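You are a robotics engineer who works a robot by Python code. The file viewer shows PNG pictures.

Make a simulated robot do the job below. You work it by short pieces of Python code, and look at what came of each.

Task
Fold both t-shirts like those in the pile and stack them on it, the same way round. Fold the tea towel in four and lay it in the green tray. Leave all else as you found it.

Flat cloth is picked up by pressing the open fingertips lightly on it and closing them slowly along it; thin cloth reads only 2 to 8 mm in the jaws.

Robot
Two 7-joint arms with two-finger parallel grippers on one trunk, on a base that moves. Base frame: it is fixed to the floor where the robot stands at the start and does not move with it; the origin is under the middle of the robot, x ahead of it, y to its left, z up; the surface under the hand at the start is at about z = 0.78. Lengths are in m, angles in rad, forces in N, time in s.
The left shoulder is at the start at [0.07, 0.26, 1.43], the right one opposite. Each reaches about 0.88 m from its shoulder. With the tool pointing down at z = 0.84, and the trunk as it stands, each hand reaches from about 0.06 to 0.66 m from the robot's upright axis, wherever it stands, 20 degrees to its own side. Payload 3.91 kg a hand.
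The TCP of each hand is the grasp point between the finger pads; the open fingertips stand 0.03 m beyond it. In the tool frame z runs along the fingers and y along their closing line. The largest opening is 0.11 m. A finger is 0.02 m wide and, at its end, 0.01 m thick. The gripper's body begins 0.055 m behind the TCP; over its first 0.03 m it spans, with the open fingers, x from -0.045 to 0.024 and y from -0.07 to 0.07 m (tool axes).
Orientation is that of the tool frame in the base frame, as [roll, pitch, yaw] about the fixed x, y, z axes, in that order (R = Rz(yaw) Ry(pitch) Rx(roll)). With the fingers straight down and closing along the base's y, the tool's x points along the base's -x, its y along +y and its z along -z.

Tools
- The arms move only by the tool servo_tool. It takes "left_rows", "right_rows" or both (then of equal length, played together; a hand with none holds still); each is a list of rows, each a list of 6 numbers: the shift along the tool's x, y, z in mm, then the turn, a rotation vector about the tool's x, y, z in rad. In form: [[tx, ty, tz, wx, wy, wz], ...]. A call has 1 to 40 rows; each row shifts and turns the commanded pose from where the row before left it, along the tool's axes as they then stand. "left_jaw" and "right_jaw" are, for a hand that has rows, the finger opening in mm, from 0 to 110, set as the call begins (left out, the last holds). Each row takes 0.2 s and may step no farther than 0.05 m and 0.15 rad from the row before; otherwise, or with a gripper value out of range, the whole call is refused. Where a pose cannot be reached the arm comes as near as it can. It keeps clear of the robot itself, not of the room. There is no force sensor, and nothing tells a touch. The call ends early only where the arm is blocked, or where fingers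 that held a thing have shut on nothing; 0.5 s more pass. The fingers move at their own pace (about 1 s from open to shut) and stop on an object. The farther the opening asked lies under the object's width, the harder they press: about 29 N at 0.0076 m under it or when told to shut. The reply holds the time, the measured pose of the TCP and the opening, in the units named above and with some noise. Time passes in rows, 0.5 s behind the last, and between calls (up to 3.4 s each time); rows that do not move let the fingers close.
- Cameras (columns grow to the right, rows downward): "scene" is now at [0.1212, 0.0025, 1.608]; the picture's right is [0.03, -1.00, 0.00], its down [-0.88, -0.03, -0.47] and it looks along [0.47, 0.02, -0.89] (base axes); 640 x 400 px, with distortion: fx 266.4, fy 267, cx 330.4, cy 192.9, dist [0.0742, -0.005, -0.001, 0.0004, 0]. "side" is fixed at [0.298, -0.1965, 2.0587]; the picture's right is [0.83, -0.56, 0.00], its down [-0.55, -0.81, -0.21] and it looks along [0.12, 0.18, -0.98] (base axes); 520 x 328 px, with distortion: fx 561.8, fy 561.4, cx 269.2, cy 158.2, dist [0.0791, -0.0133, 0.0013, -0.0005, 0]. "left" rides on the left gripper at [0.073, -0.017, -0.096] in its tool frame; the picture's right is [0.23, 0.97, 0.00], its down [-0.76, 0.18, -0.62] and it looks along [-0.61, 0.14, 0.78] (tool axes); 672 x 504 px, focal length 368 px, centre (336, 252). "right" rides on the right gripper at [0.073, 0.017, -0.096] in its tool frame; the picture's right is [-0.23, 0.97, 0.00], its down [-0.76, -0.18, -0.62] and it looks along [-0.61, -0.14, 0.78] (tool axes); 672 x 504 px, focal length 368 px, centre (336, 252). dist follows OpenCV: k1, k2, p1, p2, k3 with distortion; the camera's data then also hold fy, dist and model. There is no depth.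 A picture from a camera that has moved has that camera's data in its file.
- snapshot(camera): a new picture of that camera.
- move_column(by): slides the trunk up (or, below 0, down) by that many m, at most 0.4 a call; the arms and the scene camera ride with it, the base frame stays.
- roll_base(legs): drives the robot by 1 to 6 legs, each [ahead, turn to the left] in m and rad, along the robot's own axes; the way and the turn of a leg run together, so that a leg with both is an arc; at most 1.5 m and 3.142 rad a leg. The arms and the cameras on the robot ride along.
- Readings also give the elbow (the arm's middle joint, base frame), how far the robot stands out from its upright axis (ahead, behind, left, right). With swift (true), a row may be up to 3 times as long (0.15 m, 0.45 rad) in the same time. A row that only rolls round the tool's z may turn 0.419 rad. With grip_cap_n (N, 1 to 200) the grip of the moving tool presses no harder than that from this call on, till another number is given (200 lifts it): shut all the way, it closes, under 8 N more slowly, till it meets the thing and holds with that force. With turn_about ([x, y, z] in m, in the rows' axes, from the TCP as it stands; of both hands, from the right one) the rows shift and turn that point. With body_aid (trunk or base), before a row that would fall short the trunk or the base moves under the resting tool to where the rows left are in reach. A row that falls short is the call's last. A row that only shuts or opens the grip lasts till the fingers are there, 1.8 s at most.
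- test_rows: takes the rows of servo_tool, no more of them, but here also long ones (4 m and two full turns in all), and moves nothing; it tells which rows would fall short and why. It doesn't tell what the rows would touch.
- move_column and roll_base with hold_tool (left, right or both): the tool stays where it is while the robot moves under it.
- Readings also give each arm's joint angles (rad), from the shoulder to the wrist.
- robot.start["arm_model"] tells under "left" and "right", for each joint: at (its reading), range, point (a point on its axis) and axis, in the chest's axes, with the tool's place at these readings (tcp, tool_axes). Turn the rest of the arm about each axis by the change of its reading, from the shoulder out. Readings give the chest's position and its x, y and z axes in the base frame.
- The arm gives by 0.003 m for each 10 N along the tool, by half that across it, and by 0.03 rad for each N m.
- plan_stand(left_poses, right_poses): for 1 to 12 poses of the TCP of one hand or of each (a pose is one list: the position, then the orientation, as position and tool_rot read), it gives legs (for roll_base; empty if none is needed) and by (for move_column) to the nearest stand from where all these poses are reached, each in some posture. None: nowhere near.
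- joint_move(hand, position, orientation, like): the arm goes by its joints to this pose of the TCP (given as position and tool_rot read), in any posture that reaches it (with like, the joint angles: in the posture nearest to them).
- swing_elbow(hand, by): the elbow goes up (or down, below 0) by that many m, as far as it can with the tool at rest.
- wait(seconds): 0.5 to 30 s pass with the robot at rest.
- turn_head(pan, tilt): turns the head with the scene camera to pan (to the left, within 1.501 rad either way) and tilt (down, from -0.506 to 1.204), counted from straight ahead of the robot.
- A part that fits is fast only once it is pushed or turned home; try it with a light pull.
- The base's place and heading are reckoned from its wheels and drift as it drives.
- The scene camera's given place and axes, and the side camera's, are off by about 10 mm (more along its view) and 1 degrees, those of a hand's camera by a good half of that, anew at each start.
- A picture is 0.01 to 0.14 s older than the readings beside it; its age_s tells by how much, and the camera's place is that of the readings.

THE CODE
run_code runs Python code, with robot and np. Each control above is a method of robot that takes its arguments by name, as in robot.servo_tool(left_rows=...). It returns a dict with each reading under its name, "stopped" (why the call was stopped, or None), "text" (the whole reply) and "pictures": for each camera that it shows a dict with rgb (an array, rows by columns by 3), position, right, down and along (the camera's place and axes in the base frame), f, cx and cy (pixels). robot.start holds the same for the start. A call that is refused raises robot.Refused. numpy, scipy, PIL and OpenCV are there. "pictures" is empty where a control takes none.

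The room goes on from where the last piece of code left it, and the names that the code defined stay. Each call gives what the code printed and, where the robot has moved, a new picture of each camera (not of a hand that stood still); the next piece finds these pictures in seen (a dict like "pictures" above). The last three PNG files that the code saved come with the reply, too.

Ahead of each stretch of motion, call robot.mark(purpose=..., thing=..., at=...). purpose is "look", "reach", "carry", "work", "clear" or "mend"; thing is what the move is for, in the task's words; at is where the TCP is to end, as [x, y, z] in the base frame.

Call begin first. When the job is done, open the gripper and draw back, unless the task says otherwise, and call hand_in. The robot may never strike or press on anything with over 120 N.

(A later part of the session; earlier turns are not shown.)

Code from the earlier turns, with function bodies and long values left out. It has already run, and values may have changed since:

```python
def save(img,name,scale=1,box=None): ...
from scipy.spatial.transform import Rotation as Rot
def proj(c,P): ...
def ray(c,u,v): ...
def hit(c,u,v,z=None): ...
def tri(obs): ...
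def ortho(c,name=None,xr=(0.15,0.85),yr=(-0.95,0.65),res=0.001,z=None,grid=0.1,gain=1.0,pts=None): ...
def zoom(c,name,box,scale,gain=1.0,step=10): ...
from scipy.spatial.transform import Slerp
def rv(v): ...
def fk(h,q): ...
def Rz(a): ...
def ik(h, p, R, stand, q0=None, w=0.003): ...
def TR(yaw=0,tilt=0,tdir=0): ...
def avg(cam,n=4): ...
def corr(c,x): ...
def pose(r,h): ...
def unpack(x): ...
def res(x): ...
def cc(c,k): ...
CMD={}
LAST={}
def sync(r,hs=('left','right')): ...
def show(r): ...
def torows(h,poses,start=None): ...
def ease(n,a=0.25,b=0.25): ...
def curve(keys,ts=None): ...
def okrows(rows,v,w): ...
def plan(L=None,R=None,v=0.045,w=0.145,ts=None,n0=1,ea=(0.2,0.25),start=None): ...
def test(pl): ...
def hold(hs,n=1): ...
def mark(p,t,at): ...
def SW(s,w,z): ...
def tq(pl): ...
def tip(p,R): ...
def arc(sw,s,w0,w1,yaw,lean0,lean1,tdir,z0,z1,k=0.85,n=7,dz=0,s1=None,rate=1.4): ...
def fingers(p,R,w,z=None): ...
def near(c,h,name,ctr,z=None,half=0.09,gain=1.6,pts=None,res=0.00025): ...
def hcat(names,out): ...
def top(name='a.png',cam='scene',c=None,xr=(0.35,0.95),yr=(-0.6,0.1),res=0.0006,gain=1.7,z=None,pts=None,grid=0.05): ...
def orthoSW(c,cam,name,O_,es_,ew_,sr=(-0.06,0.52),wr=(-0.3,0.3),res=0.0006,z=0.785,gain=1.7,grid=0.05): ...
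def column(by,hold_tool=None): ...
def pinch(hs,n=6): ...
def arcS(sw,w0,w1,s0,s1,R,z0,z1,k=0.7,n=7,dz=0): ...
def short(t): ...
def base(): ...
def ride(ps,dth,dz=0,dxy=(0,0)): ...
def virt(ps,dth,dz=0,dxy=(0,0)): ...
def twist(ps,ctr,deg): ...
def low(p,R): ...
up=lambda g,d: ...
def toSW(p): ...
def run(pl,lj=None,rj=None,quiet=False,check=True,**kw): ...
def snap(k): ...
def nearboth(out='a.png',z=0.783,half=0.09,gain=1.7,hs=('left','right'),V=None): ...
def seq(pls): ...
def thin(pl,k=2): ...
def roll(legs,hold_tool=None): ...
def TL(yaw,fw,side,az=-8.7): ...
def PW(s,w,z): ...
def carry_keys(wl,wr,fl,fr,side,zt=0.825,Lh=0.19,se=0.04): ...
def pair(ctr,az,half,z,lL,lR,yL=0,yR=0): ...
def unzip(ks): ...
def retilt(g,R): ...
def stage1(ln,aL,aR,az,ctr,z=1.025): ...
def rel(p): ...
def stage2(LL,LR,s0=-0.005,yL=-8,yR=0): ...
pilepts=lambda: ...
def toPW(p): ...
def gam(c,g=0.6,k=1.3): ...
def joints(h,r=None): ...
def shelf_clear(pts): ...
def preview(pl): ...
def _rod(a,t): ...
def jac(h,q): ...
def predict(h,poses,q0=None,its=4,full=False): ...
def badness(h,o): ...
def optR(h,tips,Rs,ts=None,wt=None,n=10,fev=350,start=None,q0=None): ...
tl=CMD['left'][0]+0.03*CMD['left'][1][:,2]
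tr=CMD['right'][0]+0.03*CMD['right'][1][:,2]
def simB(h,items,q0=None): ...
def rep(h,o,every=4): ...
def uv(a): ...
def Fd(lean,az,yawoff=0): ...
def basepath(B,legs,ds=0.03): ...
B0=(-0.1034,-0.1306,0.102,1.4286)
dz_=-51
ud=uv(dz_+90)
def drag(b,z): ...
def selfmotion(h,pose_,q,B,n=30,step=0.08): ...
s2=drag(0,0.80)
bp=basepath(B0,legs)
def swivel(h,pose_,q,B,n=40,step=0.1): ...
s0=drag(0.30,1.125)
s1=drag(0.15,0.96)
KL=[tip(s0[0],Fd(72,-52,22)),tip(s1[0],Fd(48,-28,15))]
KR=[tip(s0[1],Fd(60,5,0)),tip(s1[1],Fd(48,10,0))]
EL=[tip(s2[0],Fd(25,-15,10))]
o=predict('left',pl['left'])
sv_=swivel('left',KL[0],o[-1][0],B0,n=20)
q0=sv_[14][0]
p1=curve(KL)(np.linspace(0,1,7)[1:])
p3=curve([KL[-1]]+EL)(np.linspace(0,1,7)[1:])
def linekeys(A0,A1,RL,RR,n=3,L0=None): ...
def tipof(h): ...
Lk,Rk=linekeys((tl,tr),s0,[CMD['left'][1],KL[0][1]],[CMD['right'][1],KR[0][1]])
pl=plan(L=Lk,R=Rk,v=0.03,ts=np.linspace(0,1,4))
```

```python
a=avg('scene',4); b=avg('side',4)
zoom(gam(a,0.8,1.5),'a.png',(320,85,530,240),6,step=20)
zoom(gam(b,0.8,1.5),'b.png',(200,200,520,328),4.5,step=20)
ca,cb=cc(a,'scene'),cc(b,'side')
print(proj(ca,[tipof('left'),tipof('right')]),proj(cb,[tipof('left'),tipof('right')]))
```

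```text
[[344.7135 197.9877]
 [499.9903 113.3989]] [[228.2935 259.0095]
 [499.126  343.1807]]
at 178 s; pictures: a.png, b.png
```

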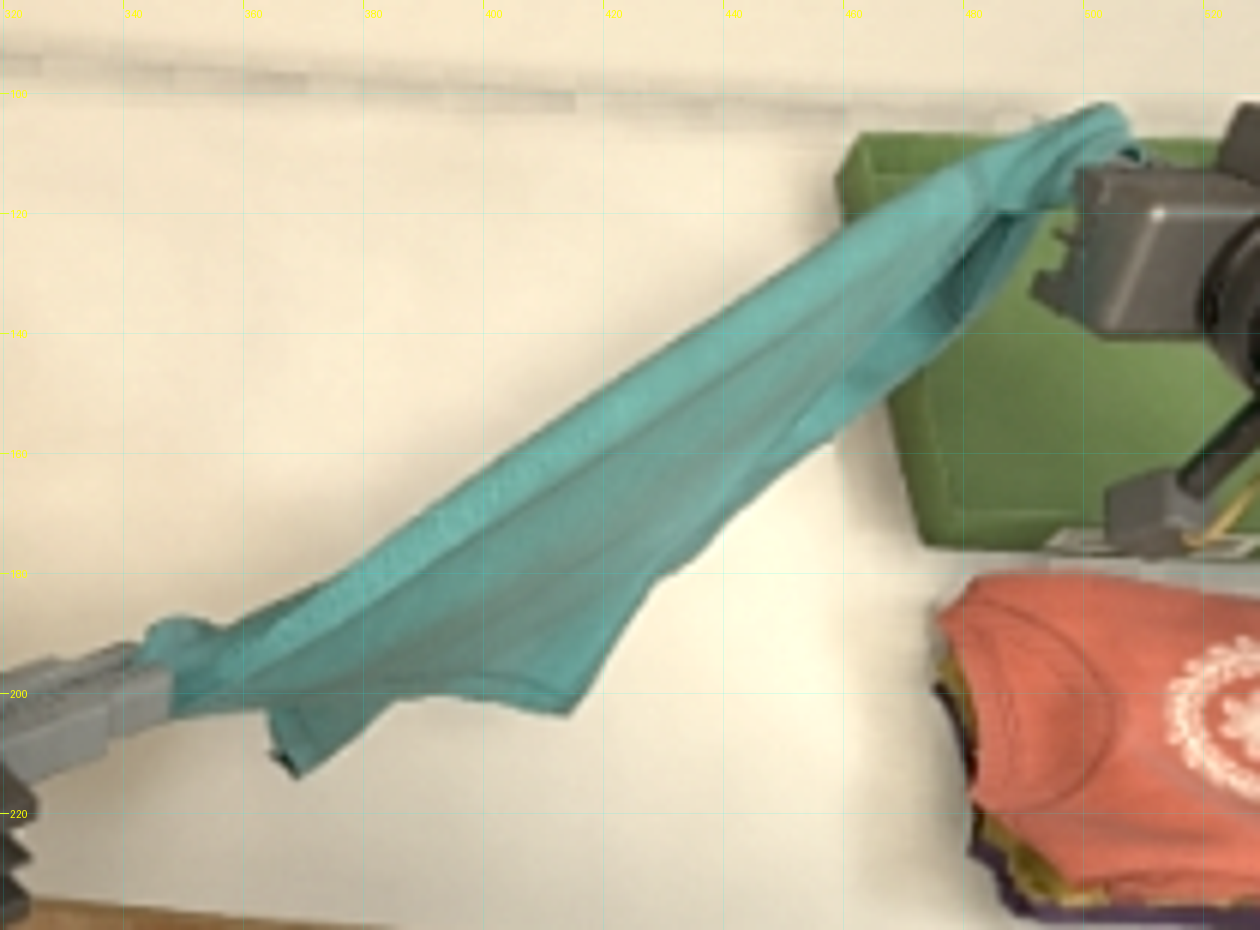

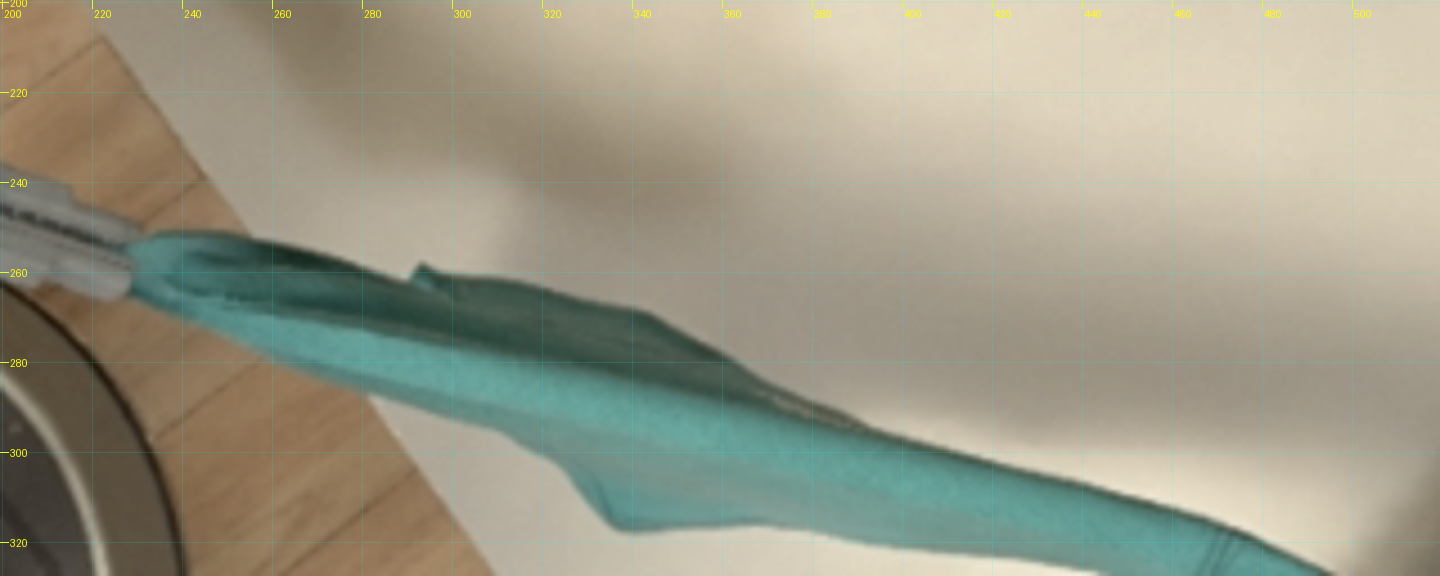

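```python
pH1,e=tri([(ca,414,203.5),(cb,337,317)]); print('H1',pH1,e, (pH1[:2]-s0[0][:2])@uv(dz_),(pH1[:2]-s0[0][:2])@ud)
print('S2 at z.80/.83',hit(ca,369,214,0.80),hit(ca,369,214,0.83),hit(ca,369,214,0.86))
sa=drag(0.29,1.07); s1=drag(0.15,0.945)
RLa=Slerp([0,1],Rot.from_matrix(np.array([KL[0][1],KL[1][1]])))(0.25).as_matrix(); RRa=Slerp([0,1],Rot.from_matrix(np.array([KR[0][1],KR[1][1]])))(0.25).as_matrix()
pl=plan(L=[tip(sa[0],RLa),tip(s1[0],KL[1][1])],R=[tip(sa[1],RRa),tip(s1[1],KR[1][1])],v=0.028,ts=[0,0.25,1]); print(len(pl['left'])); preview(pl)
mark('work','teal t-shirt',pl['left'][-1][0]); run(pl)
```

```text
H1 [ 0.371  -0.3158  0.9447] [0.0005611956340352172, 0.0005611956340351095] 0.21473013090511162 -0.03988026665562471
S2 at z.80/.83 [ 0.389 -0.212  0.8  ] [ 0.3751 -0.2086  0.83  ] [ 0.3612 -0.2052  0.86  ]
14
  left q [ 0.19  0.37 -0.81  1.87 -0.19 -0.91  0.83] elbow [0.02 0.26 1.08] clear shelf/rack/table [0.369 0.236 0.231] q6 min -0.91
  right q [ 0.6   0.47 -0.62  1.15 -0.32 -0.6   0.88] elbow [ 0.22 -0.51  1.16] clear shelf/rack/table [0.194 0.759 0.257] q6 min -0.85
t 181.4 stopped None base [-0.1034, -0.1306, 0.102] chest z 1.4286
  left [ 0.3625 -0.0194  0.9655] w 0.0031 err [-1.2 -0.5  0.4] [ 0.003 -0.001 -0.003] elbow [0.012, 0.258, 1.076] q [ 0.18  0.36 -0.79  1.88 -0.19 -0.92  0.81]
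  right [ 0.6373 -0.3748  0.9654] w 0.0039 err [-1.1  0.4  0.3] [-0.001 -0.006 -0.001] elbow [0.218, -0.512, 1.155] q [ 0.58  0.47 -0.6   1.16 -0.32 -0.61  0.86]
at 181 s; pictures: scene, right, left, side
```

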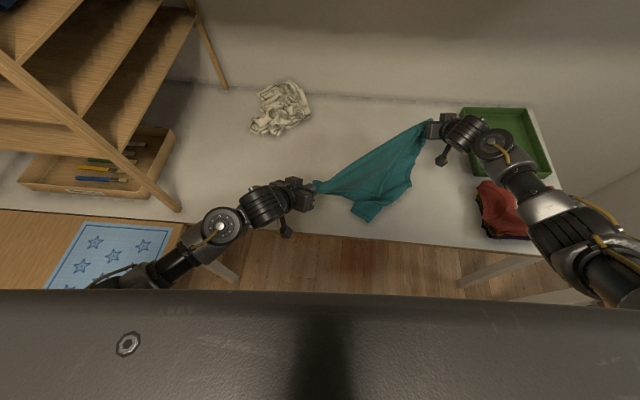

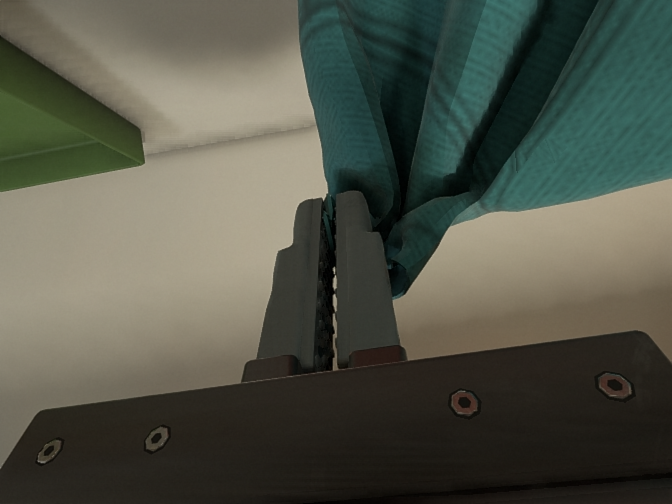

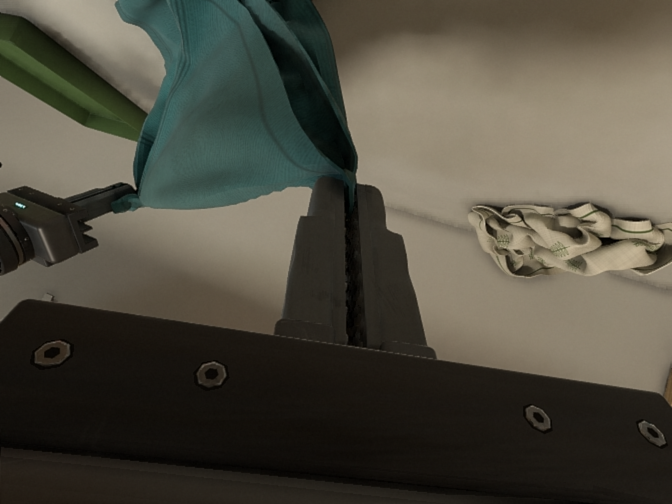

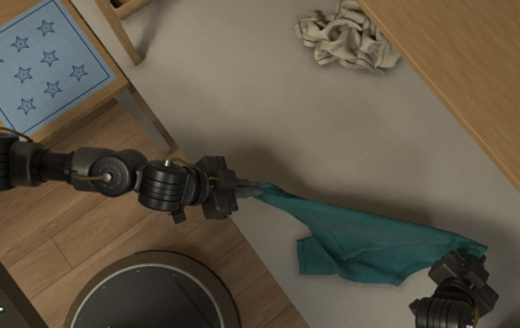

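```python
a=avg('scene',4); b=avg('side',4)
zoom(gam(a,0.8,1.5),'a.png',(300,105,460,235),7,step=20)
zoom(gam(b,0.8,1.5),'b.png',(240,170,500,310),5.5,step=20)
ca,cb=cc(a,'scene'),cc(b,'side')
top('c.png','side',b,xr=(0.25,0.85),yr=(-0.55,0.15),gain=2.2)
```

```text
at 182 s; pictures: a.png, b.png, c.png
```

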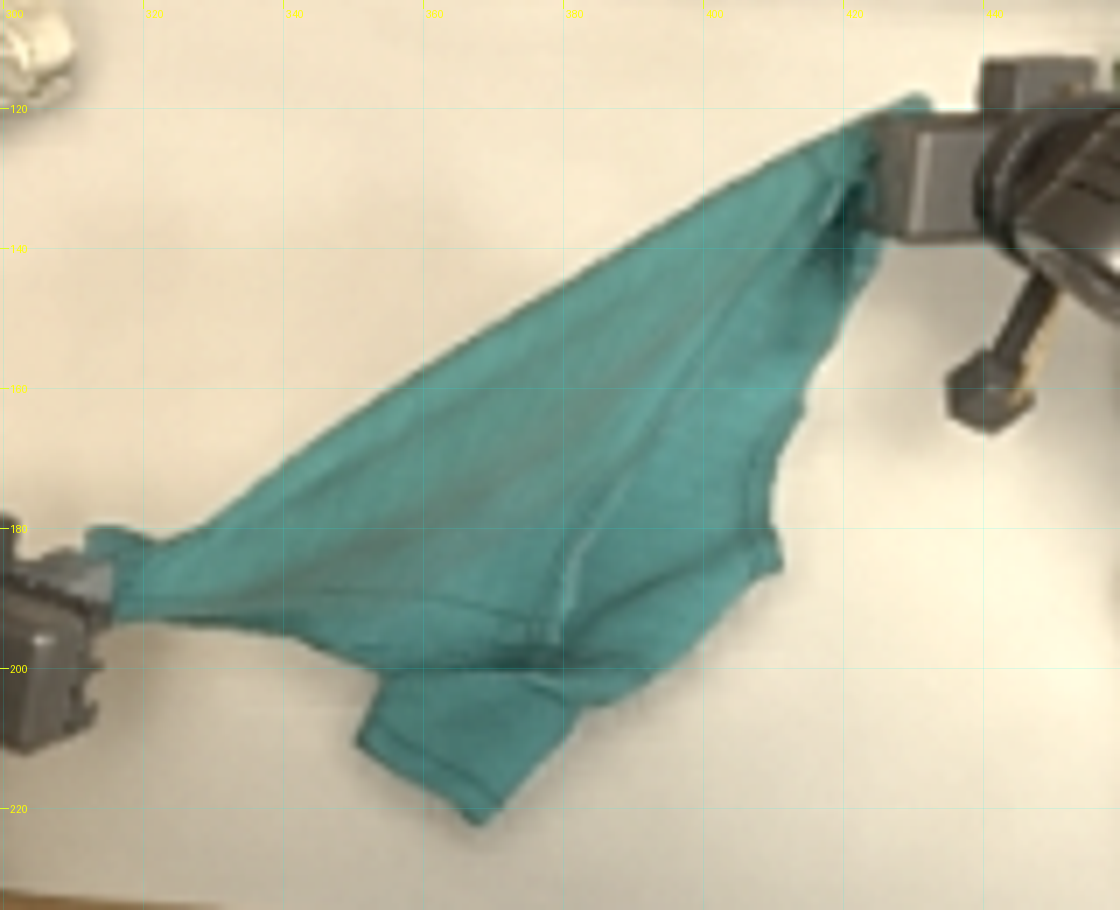

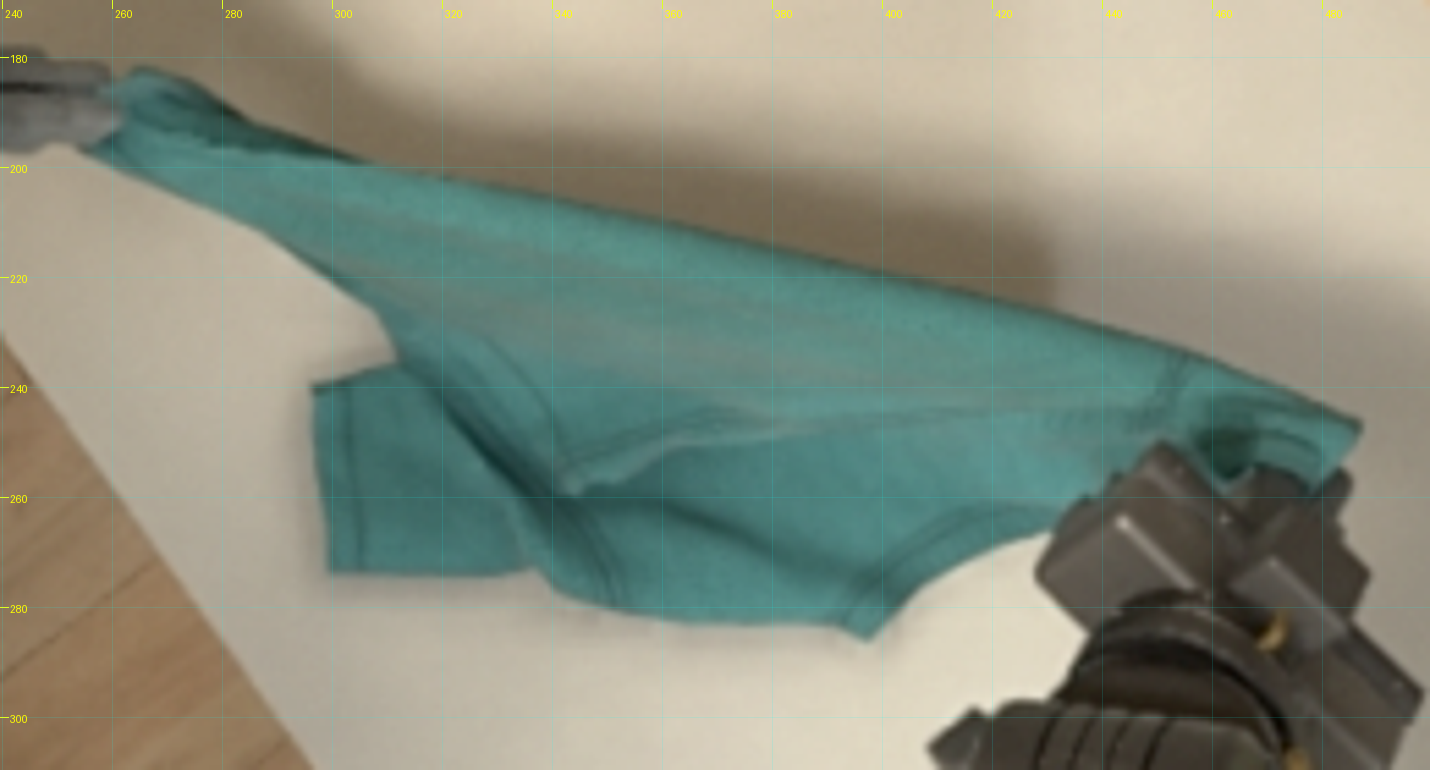

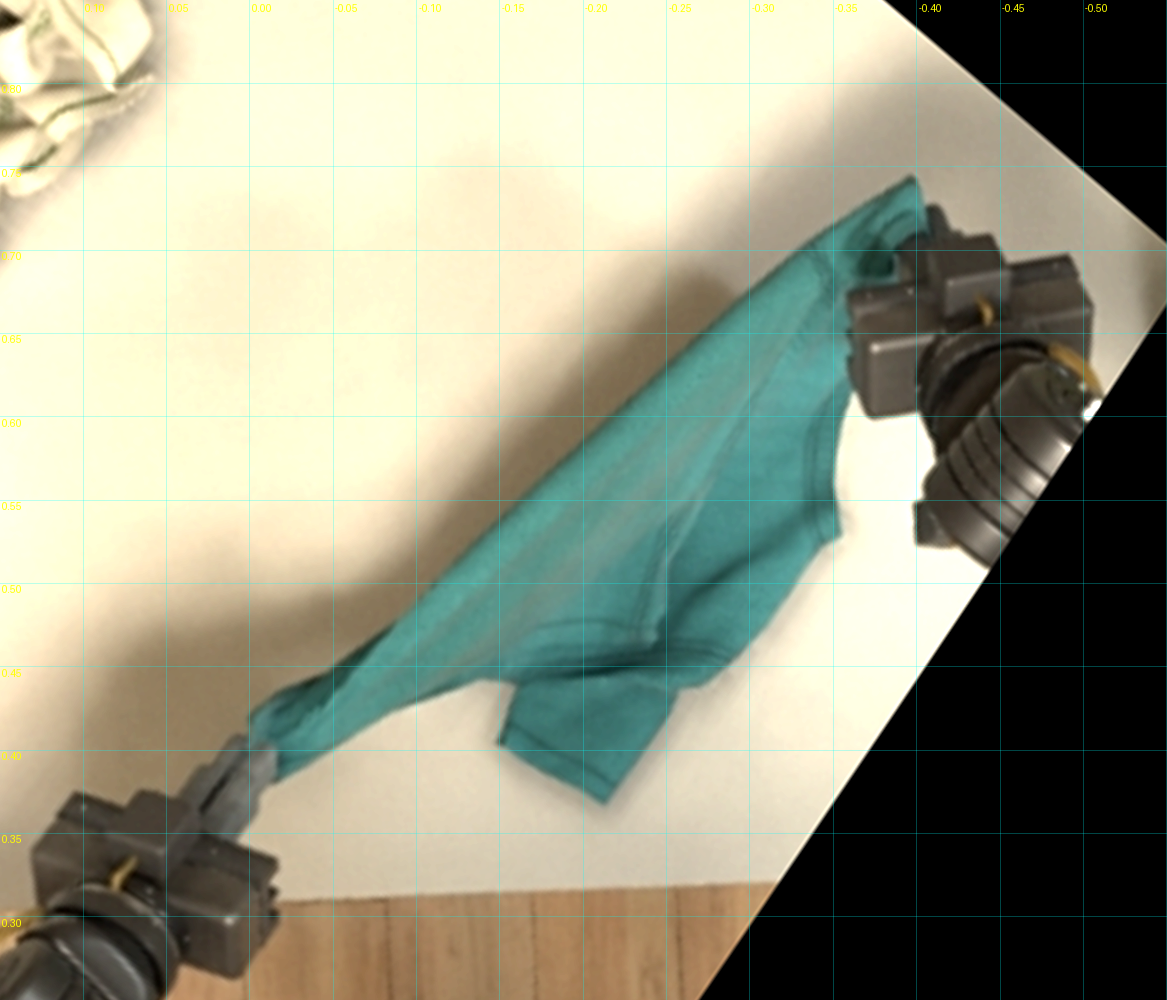

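```python
Lend=np.array([0.53,0.055]); Rend=Lend+0.44*uv(dz_); s2=drag(0,0.795)
EL=[tip(s2[0],Fd(25,-15,10))]; ER=[tip(s2[1],Fd(38,15,10))]
for legs in ([(0.12,-0.42),(0.19,0.30)],):
    bp=basepath(B0,legs); print(np.round(bp[-1],3))
    for h,E in(('left',EL),('right',ER)):
        B2=bp[-1][:3]+(1.4286-0.0,)
        p3=curve([CMD[h]]+E)(np.linspace(0,1,7)[1:])
        rep(h,simB(h,[(CMD[h],b) for b in bp]+[(p,B2) for p in p3]),3)
```

```text
[ 0.202 -0.175 -0.018  1.429]
   l 0 [ 0.07  0.44 -0.79  1.99 -0.02 -0.94  0.75] elb [0.03 0.28 1.08] wr [0.24 0.05 1.09] clr [0.37 0.23 0.24] e 0.001
   l 3 [-0.35  0.54 -0.75  2.24  0.55 -0.83  0.38] elb [0.07 0.3  1.11] wr [0.24 0.05 1.09] clr [0.37 0.2  0.24] e 0.0
   l 6 [-0.58  0.54 -0.76  2.31  0.68 -0.66  0.22] elb [0.07 0.29 1.14] wr [0.24 0.05 1.09] clr [0.35 0.2  0.26] e 0.002
   l 9 [-0.69  0.55 -0.84  2.32  0.66 -0.54  0.12] elb [0.07 0.28 1.16] wr [0.24 0.05 1.09] clr [0.3  0.2  0.26] e 0.001
   l 12 [-0.68  0.58 -0.85  2.27  0.62 -0.57  0.15] elb [0.09 0.28 1.16] wr [0.27 0.05 1.08] clr [0.27 0.18 0.24] e 0.001
   l 15 [-0.38  0.62 -0.8   2.06  0.35 -0.86  0.56] elb [0.18 0.29 1.12] wr [0.37 0.07 1.03] clr [0.27 0.11 0.2 ] e 0.001
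   l 17 [-0.21  0.6  -0.73  1.86 -0.02 -0.94  0.88] elb [0.24 0.29 1.11] wr [0.44 0.08 0.99] clr [0.27 0.08 0.16] e 0.001
   r 0 [ 0.6   0.41 -0.64  1.17 -0.32 -0.63  0.83] elb [ 0.22 -0.51  1.15] wr [ 0.5  -0.4   1.09] clr [0.19 0.76 0.26] e 0.001
   r 3 [ 0.62  0.21 -0.8   1.2  -0.29 -0.68  0.75] elb [ 0.22 -0.51  1.14] wr [ 0.5  -0.4   1.09] clr [0.19 0.76 0.26] e 0.001
   r 6 [ 0.47  0.31 -0.84  1.52 -0.21 -0.84  0.77] elb [ 0.23 -0.56  1.11] wr [ 0.5  -0.4   1.09] clr [0.19 0.76 0.26] e 0.0
   r 9 [ 0.24  0.52 -0.9   1.88  0.09 -0.97  0.71] elb [ 0.27 -0.61  1.1 ] wr [ 0.5  -0.4   1.09] clr [0.19 0.76 0.25] e 0.0
   r 12 [ 0.16  0.58 -0.98  1.93  0.32 -0.96  0.6 ] elb [ 0.33 -0.62  1.11] wr [ 0.53 -0.39  1.07] clr [0.2  0.75 0.23] e 0.0
   r 15 [ 0.33  0.39 -0.97  1.48  0.02 -0.82  0.69] elb [ 0.4  -0.56  1.09] wr [ 0.62 -0.35  1.01] clr [0.23 0.71 0.17] e 0.0
   r 17 [ 0.47  0.21 -0.99  1.06 -0.08 -0.64  0.66] elb [ 0.45 -0.49  1.1 ] wr [ 0.68 -0.32  0.97] clr [0.19 0.69 0.13] e 0.0
at 182 s; pictures: none, as the robot has not moved
```

```python
legs=[(0.11,-0.56),(0.215,0.48)]
bp=basepath(B0,legs); print(np.round(bp[-1],3))
for h in CMD: rep(h,simB(h,[(CMD[h],b) for b in bp]),4)
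old=dict(CMD)
mark('work','teal t-shirt',CMD['left'][0]); r=roll(legs,hold_tool='both'); print(r['text'][:300])
for h in CMD: print(h,CMD[h][0]-old[h][0])
```

```text
[ 0.211 -0.196  0.022  1.429]
   l 0 [ 0.07  0.44 -0.78  1.99 -0.04 -0.93  0.77] elb [0.03 0.28 1.08] wr [0.24 0.05 1.09] clr [0.37 0.23 0.24] e 0.001
   l 4 [-0.48  0.59 -0.67  2.27  0.64 -0.77  0.39] elb [0.09 0.31 1.13] wr [0.24 0.05 1.09] clr [0.37 0.18 0.25] e 0.0
   l 8 [-0.69  0.6  -0.73  2.32  0.69 -0.58  0.27] elb [0.09 0.29 1.16] wr [0.24 0.05 1.09] clr [0.33 0.19 0.26] e 0.0
   l 12 [-0.76  0.63 -0.83  2.32  0.61 -0.46  0.15] elb [0.07 0.28 1.18] wr [0.24 0.05 1.09] clr [0.28 0.2  0.26] e 0.0
   l 13 [-0.78  0.64 -0.85  2.31  0.59 -0.44  0.12] elb [0.06 0.27 1.19] wr [0.24 0.05 1.09] clr [0.27 0.2  0.26] e 0.0
   r 0 [ 0.62  0.39 -0.65  1.13 -0.32 -0.62  0.82] elb [ 0.22 -0.51  1.15] wr [ 0.5  -0.4   1.09] clr [0.19 0.76 0.26] e 0.001
   r 4 [ 0.72  0.03 -0.87  0.97 -0.29 -0.6   0.68] elb [ 0.21 -0.49  1.16] wr [ 0.5  -0.4   1.09] clr [0.19 0.76 0.26] e 0.001
   r 8 [ 0.48  0.25 -0.91  1.52 -0.16 -0.86  0.74] elb [ 0.24 -0.56  1.11] wr [ 0.5  -0.4   1.09] clr [0.19 0.76 0.25] e 0.0
   r 12 [ 0.18  0.57 -1.06  2.    0.48 -1.02  0.53] elb [ 0.31 -0.64  1.1 ] wr [ 0.5  -0.4   1.09] clr [0.19 0.76 0.24] e 0.001
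   r 13 [ 0.09  0.61 -1.1   2.08  0.74 -1.    0.35] elb [ 0.33 -0.65  1.11] wr [ 0.5  -0.4   1.09] clr [0.19 0.76 0.23] e 0.001
t 192.2 stopped None base [0.2093, -0.194, 0.009] chest z 1.4283
  left [ 0.3634 -0.0222  0.9658] w 0.0031 err [0. 0. 0.] [0. 0. 0.] elbow [0.063, 0.269, 1.191] q [-0.79  0.64 -0.84  2.32  0.58 -0.42  0.13]
  right [ 0.6359 -0.38    0.966 ] w 0.0039 err [0. 0. 0.] [0. 0. 0.] elbow [0.331, -0.649, 1.105] q [ 0.1   0.61 -1.1   2.09  0.73 -1.    0.35]
clock: 192.2
left_position: [0.3634, -0.0222, 0.9658]
left_tool_rot: [-2.857, 0.805, 3.035]
left_grip_width: 0.0031
left_joint angles: [-0.794, 0.639, -0.836, 2.316, 0.578, -0.424, 0.127]
left_elbow: [0.063, 0.269, 1.191]
right_position: [0.6359, -0.38, 0.966]
right_tool_rot: [-3.14, 0.836, -2.967]

left [-0.0003 -0.0033  0.0007]
right [-0.0025 -0.0048  0.0009]
at 192 s; pictures: scene, right, side
```

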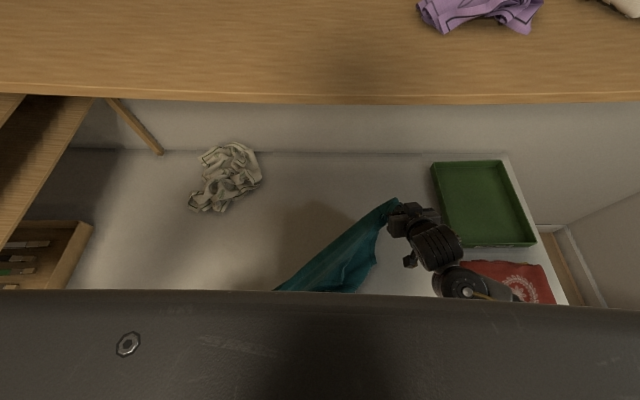

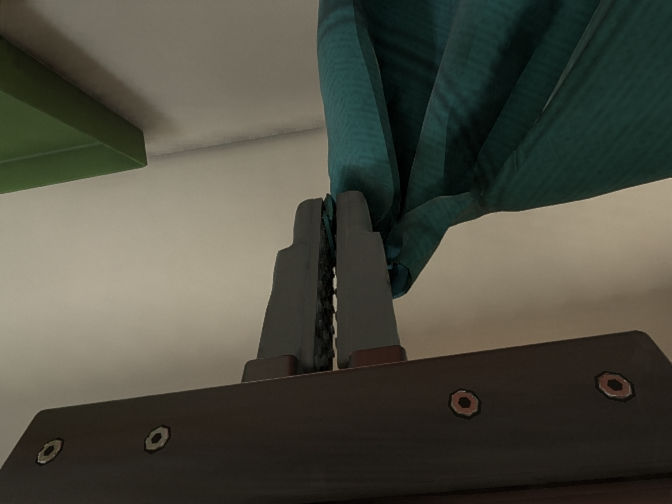

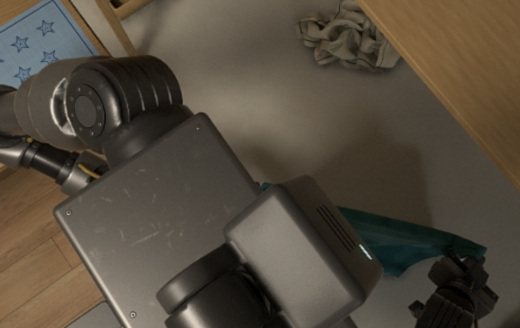

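```python
for lean,az,yo in((25,-15,10),(20,20,0),(15,40,-10),(25,40,-10),(10,0,30),(10,0,0)):
    pl=plan(L=[tip(s2[0],Fd(lean,az,yo))],R=ER,v=0.028); print(lean,az,yo,len(pl['left'])); preview({'left':pl['left']})
preview({'right':pl['right']}); print(short(tq(pl)))
rep('left',swivel('left',CMD['left'],LAST['left_joint angles'],(*base(),1.4283),n=14),3)
```

```text
25 -15 10 11
  left q [-0.2   0.65 -0.73  1.86 -0.08 -0.9   0.92] elbow [0.23 0.28 1.12] clear shelf/rack/table [0.267 0.088 0.159] q6 min -0.9
20 20 0 11
  left q [-0.29  0.31 -0.58  1.84  0.55 -1.18  0.46] elbow [0.2  0.16 1.07] clear shelf/rack/table [0.267 0.199 0.167] q6 min -1.18
15 40 -10 11
  left q [-0.2   0.2  -0.6   1.77  0.97 -1.32  0.18] elbow [0.23 0.12 1.06] clear shelf/rack/table [0.267 0.207 0.168] q6 min -1.32
25 40 -10 11
  left q [-0.28  0.05 -0.52  1.74  1.12 -1.01 -0.08] elbow [0.2  0.07 1.06] clear shelf/rack/table [0.267 0.208 0.159] q6 min -1.01
10 0 30 11
  left q [-0.24  0.27 -0.18  1.82 -0.66 -1.3   1.43] elbow [0.22 0.16 1.07] clear shelf/rack/table [0.263 0.138 0.177] q6 min -1.3
10 0 0 11
  left q [-0.11  0.46 -0.43  1.8  -0.88 -1.21  1.39] elbow [0.26 0.22 1.08] clear shelf/rack/table [0.241 0.098 0.177] q6 min -1.21
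  right q [ 0.46  0.22 -1.03  1.1  -0.04 -0.69  0.69] elbow [ 0.46 -0.51  1.1 ] clear shelf/rack/table [0.182 0.69  0.133] q6 min -1.01
every row is in reach
   l 0 [-0.79  0.62 -0.84  2.31  0.58 -0.43  0.11] elb [0.06 0.27 1.19] wr [0.24 0.04 1.09] clr [0.27 0.21 0.26] e 0
   l 3 [-0.67  0.69 -1.04  2.31  0.76 -0.43  0.11] elb [0.09 0.29 1.18] wr [0.24 0.04 1.09] clr [0.27 0.18 0.26] e 0
   l 6 [-0.54  0.73 -1.25  2.31  0.92 -0.43  0.11] elb [0.13 0.3  1.17] wr [0.24 0.04 1.09] clr [0.27 0.15 0.26] e 0
   l 9 [-0.4   0.76 -1.46  2.31  1.08 -0.43  0.11] elb [0.16 0.31 1.15] wr [0.24 0.04 1.09] clr [0.27 0.12 0.26] e 0
   l 12 [-0.26  0.76 -1.67  2.31  1.23 -0.43  0.11] elb [0.2  0.31 1.14] wr [0.24 0.04 1.09] clr [0.27 0.09 0.26] e 0
   l 13 [-0.21  0.75 -1.74  2.32  1.28 -0.43  0.11] elb [0.21 0.31 1.14] wr [0.24 0.04 1.09] clr [0.27 0.08 0.26] e 0
at 193 s; pictures: scene, side
```

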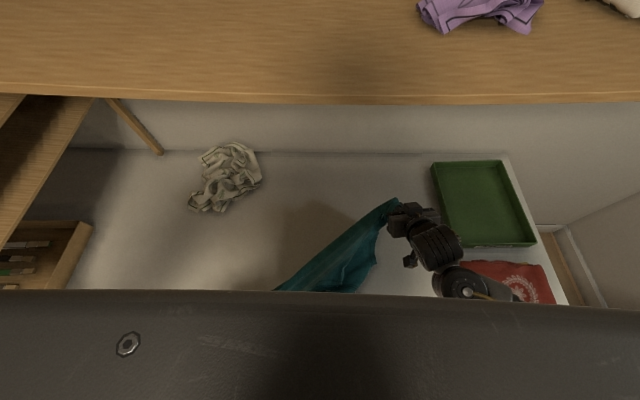

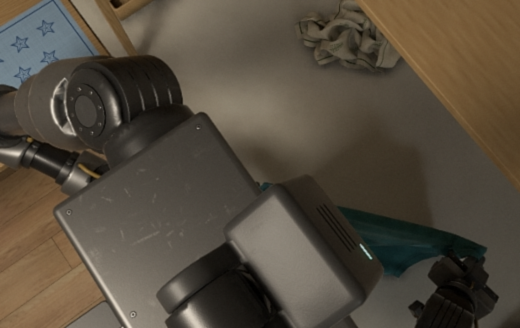

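```python
s15=drag(0.05,0.825)
RLe=Fd(22,20,0); RRe=Fd(36,15,10)
gl=Slerp([0,1],Rot.from_matrix(np.array([CMD['left'][1],RLe]))); gr=Slerp([0,1],Rot.from_matrix(np.array([CMD['right'][1],RRe])))
pl=plan(L=[tip(s15[0],gl(0.75).as_matrix()),tip(s2[0],RLe)],R=[tip(s15[1],gr(0.75).as_matrix()),tip(s2[1],RRe)],v=0.026,ts=[0,0.72,1]); print(len(pl['left'])); preview(pl)
mark('work','teal t-shirt',pl['left'][-1][0]); run(pl)
a=avg('scene',4); b=avg('side',4)
top('a.png','scene',a,xr=(0.35,0.95),yr=(-0.55,0.15),gain=2.6)
top('b.png','side',b,xr=(0.35,0.95),yr=(-0.55,0.15),gain=2.6)
```

```text
13
  left q [-0.3   0.28 -0.58  1.83  0.63 -1.13  0.37] elbow [0.19 0.15 1.07] clear shelf/rack/table [0.267 0.207 0.164] q6 min -1.13
  right q [ 0.48  0.21 -1.02  1.1  -0.09 -0.72  0.72] elbow [ 0.47 -0.51  1.1 ] clear shelf/rack/table [0.178 0.689 0.138] q6 min -1.0
t 195.6 stopped None base [0.2093, -0.194, 0.009] chest z 1.4289
  left [0.5194 0.0506 0.8225] w 0.0031 err [-0.  -0.6 -0.3] [ 0.001  0.    -0.003] elbow [0.191, 0.153, 1.07] q [-0.3   0.28 -0.58  1.83  0.63 -1.13  0.36]
  right [ 0.7899 -0.2915  0.8192] w 0.0039 err [ 0.   0.  -0.1] [-0.002  0.003 -0.002] elbow [0.467, -0.505, 1.101] q [ 0.46  0.2  -0.99  1.09 -0.09 -0.72  0.69]
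at 196 s; pictures: scene, right, left, side, a.png, b.png
```

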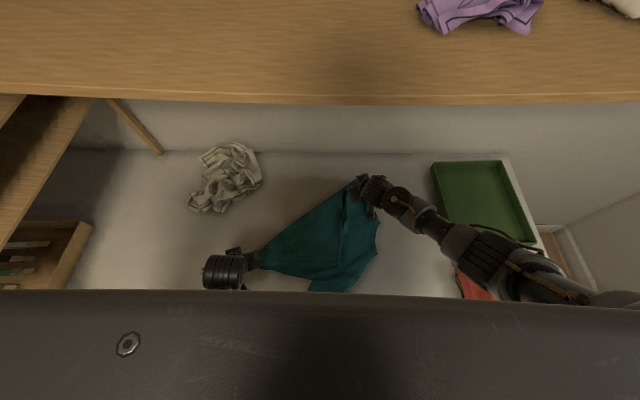

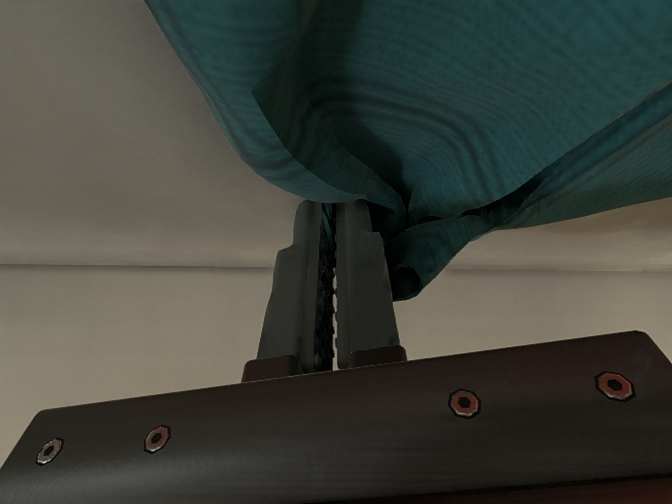

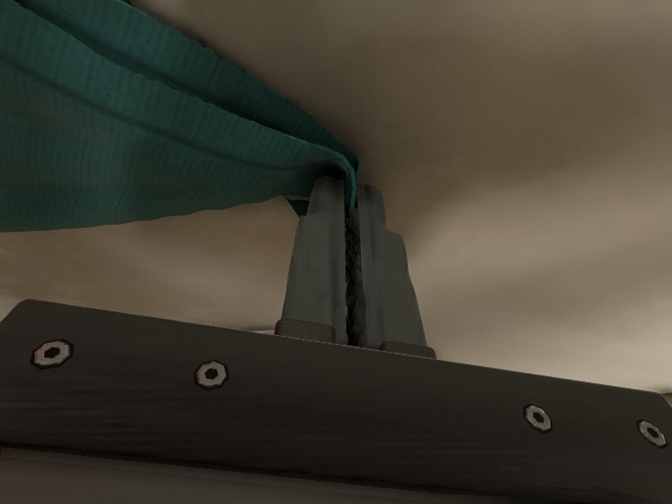

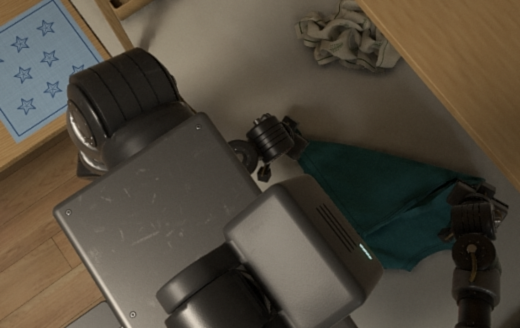

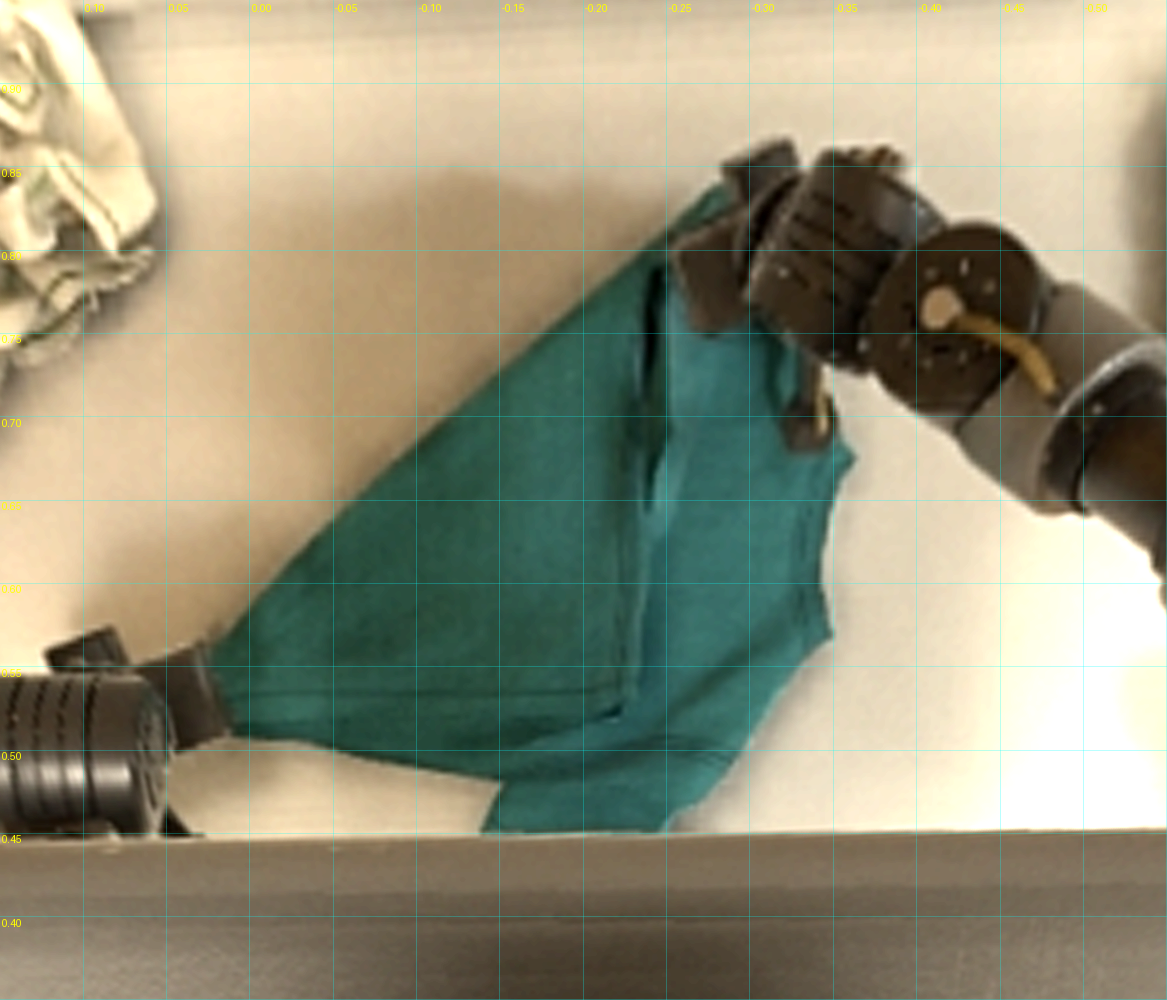

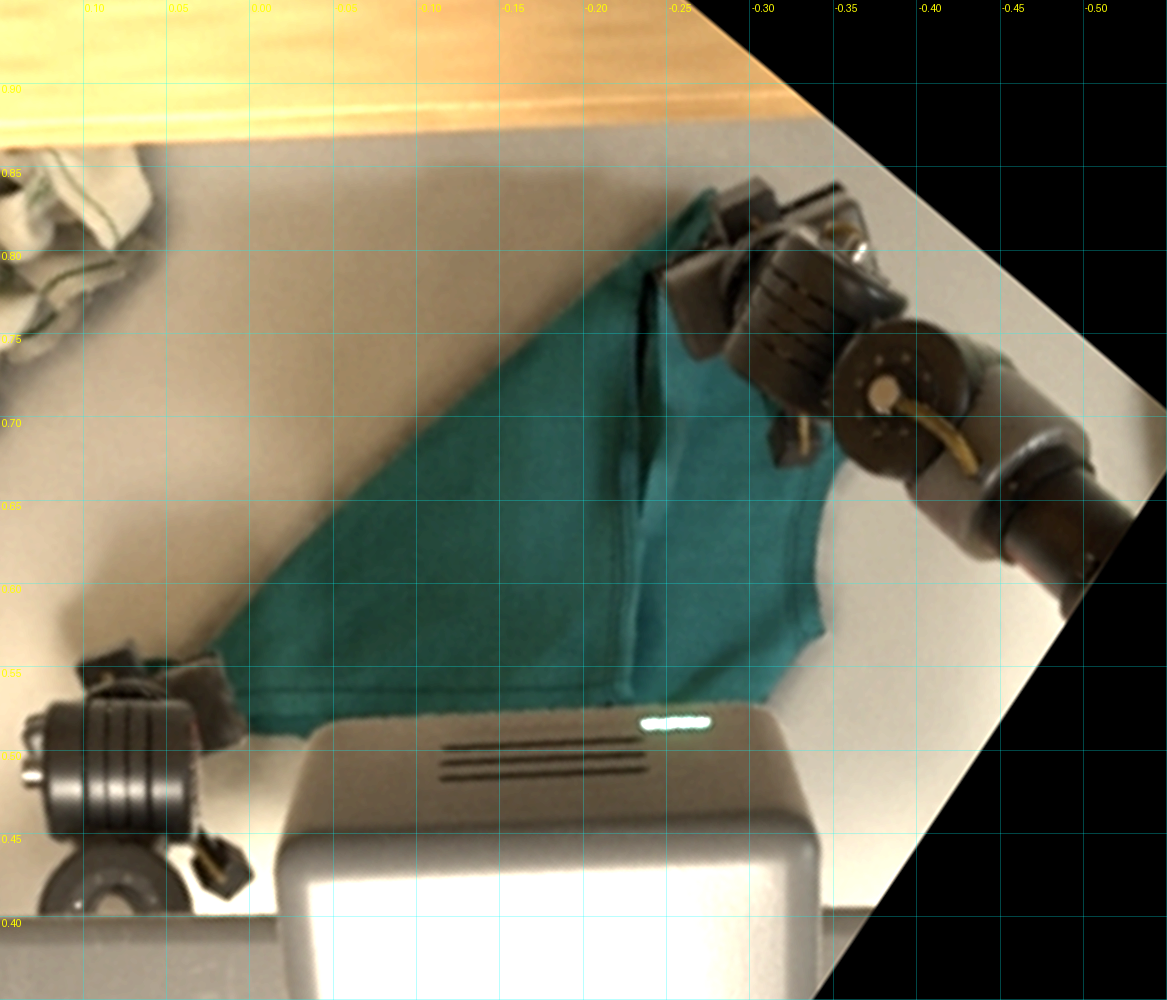

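```python
ca,cb=cc(a,'scene'),cc(b,'side')
RH=Fd(10,-25,22)   # yaw -3, small lean
g=tip([0.537,-0.222,0.835],RH)
p0=tipof('left')
pl=seq([hold(['left'],2),plan(L=[tip(p0+[-0.004,0.012,0.03],CMD['left'][1]),tip([0.53,-0.02,0.865],Fd(16,0,12)),g],v=0.045,ts=[0,0.2,0.5,1])]); print(len(pl['left'])); preview(pl)
mark('reach','teal t-shirt',g[0]); run(pl,lj=36,grip_cap_n=200)
a=avg('scene',4); b=avg('side',4); l=avg('left',3)
top('a.png','scene',a,xr=(0.35,0.95),yr=(-0.55,0.15),gain=2.6)
zoom(gam(l,0.7,1.6),'b.png',(150,0,550,300),3,step=20)
```

```text
14
  left q [ 0.08 -0.04 -1.11  1.59  0.81 -1.5   0.24] elbow [0.32 0.02 1.05] clear shelf/rack/table [0.21  0.152 0.164] q6 min -1.58
t 199.4 stopped None base [0.2093, -0.194, 0.009] chest z 1.4289
  left [ 0.5318 -0.2203  0.8646] w 0.036 err [-0.5 -0.5  0.1] [ 0.003  0.001 -0.001] elbow [0.323, 0.028, 1.054] q [ 0.09 -0.03 -1.12  1.6   0.76 -1.51  0.3 ]
  right [ 0.79   -0.2919  0.8191] w 0.0039 err [ 0.1 -0.4 -0.2] [-0.002  0.003 -0.004] elbow [0.467, -0.505, 1.101] q [ 0.46  0.2  -0.99  1.09 -0.09 -0.72  0.69]
at 199 s; pictures: scene, left, side, a.png, b.png
```

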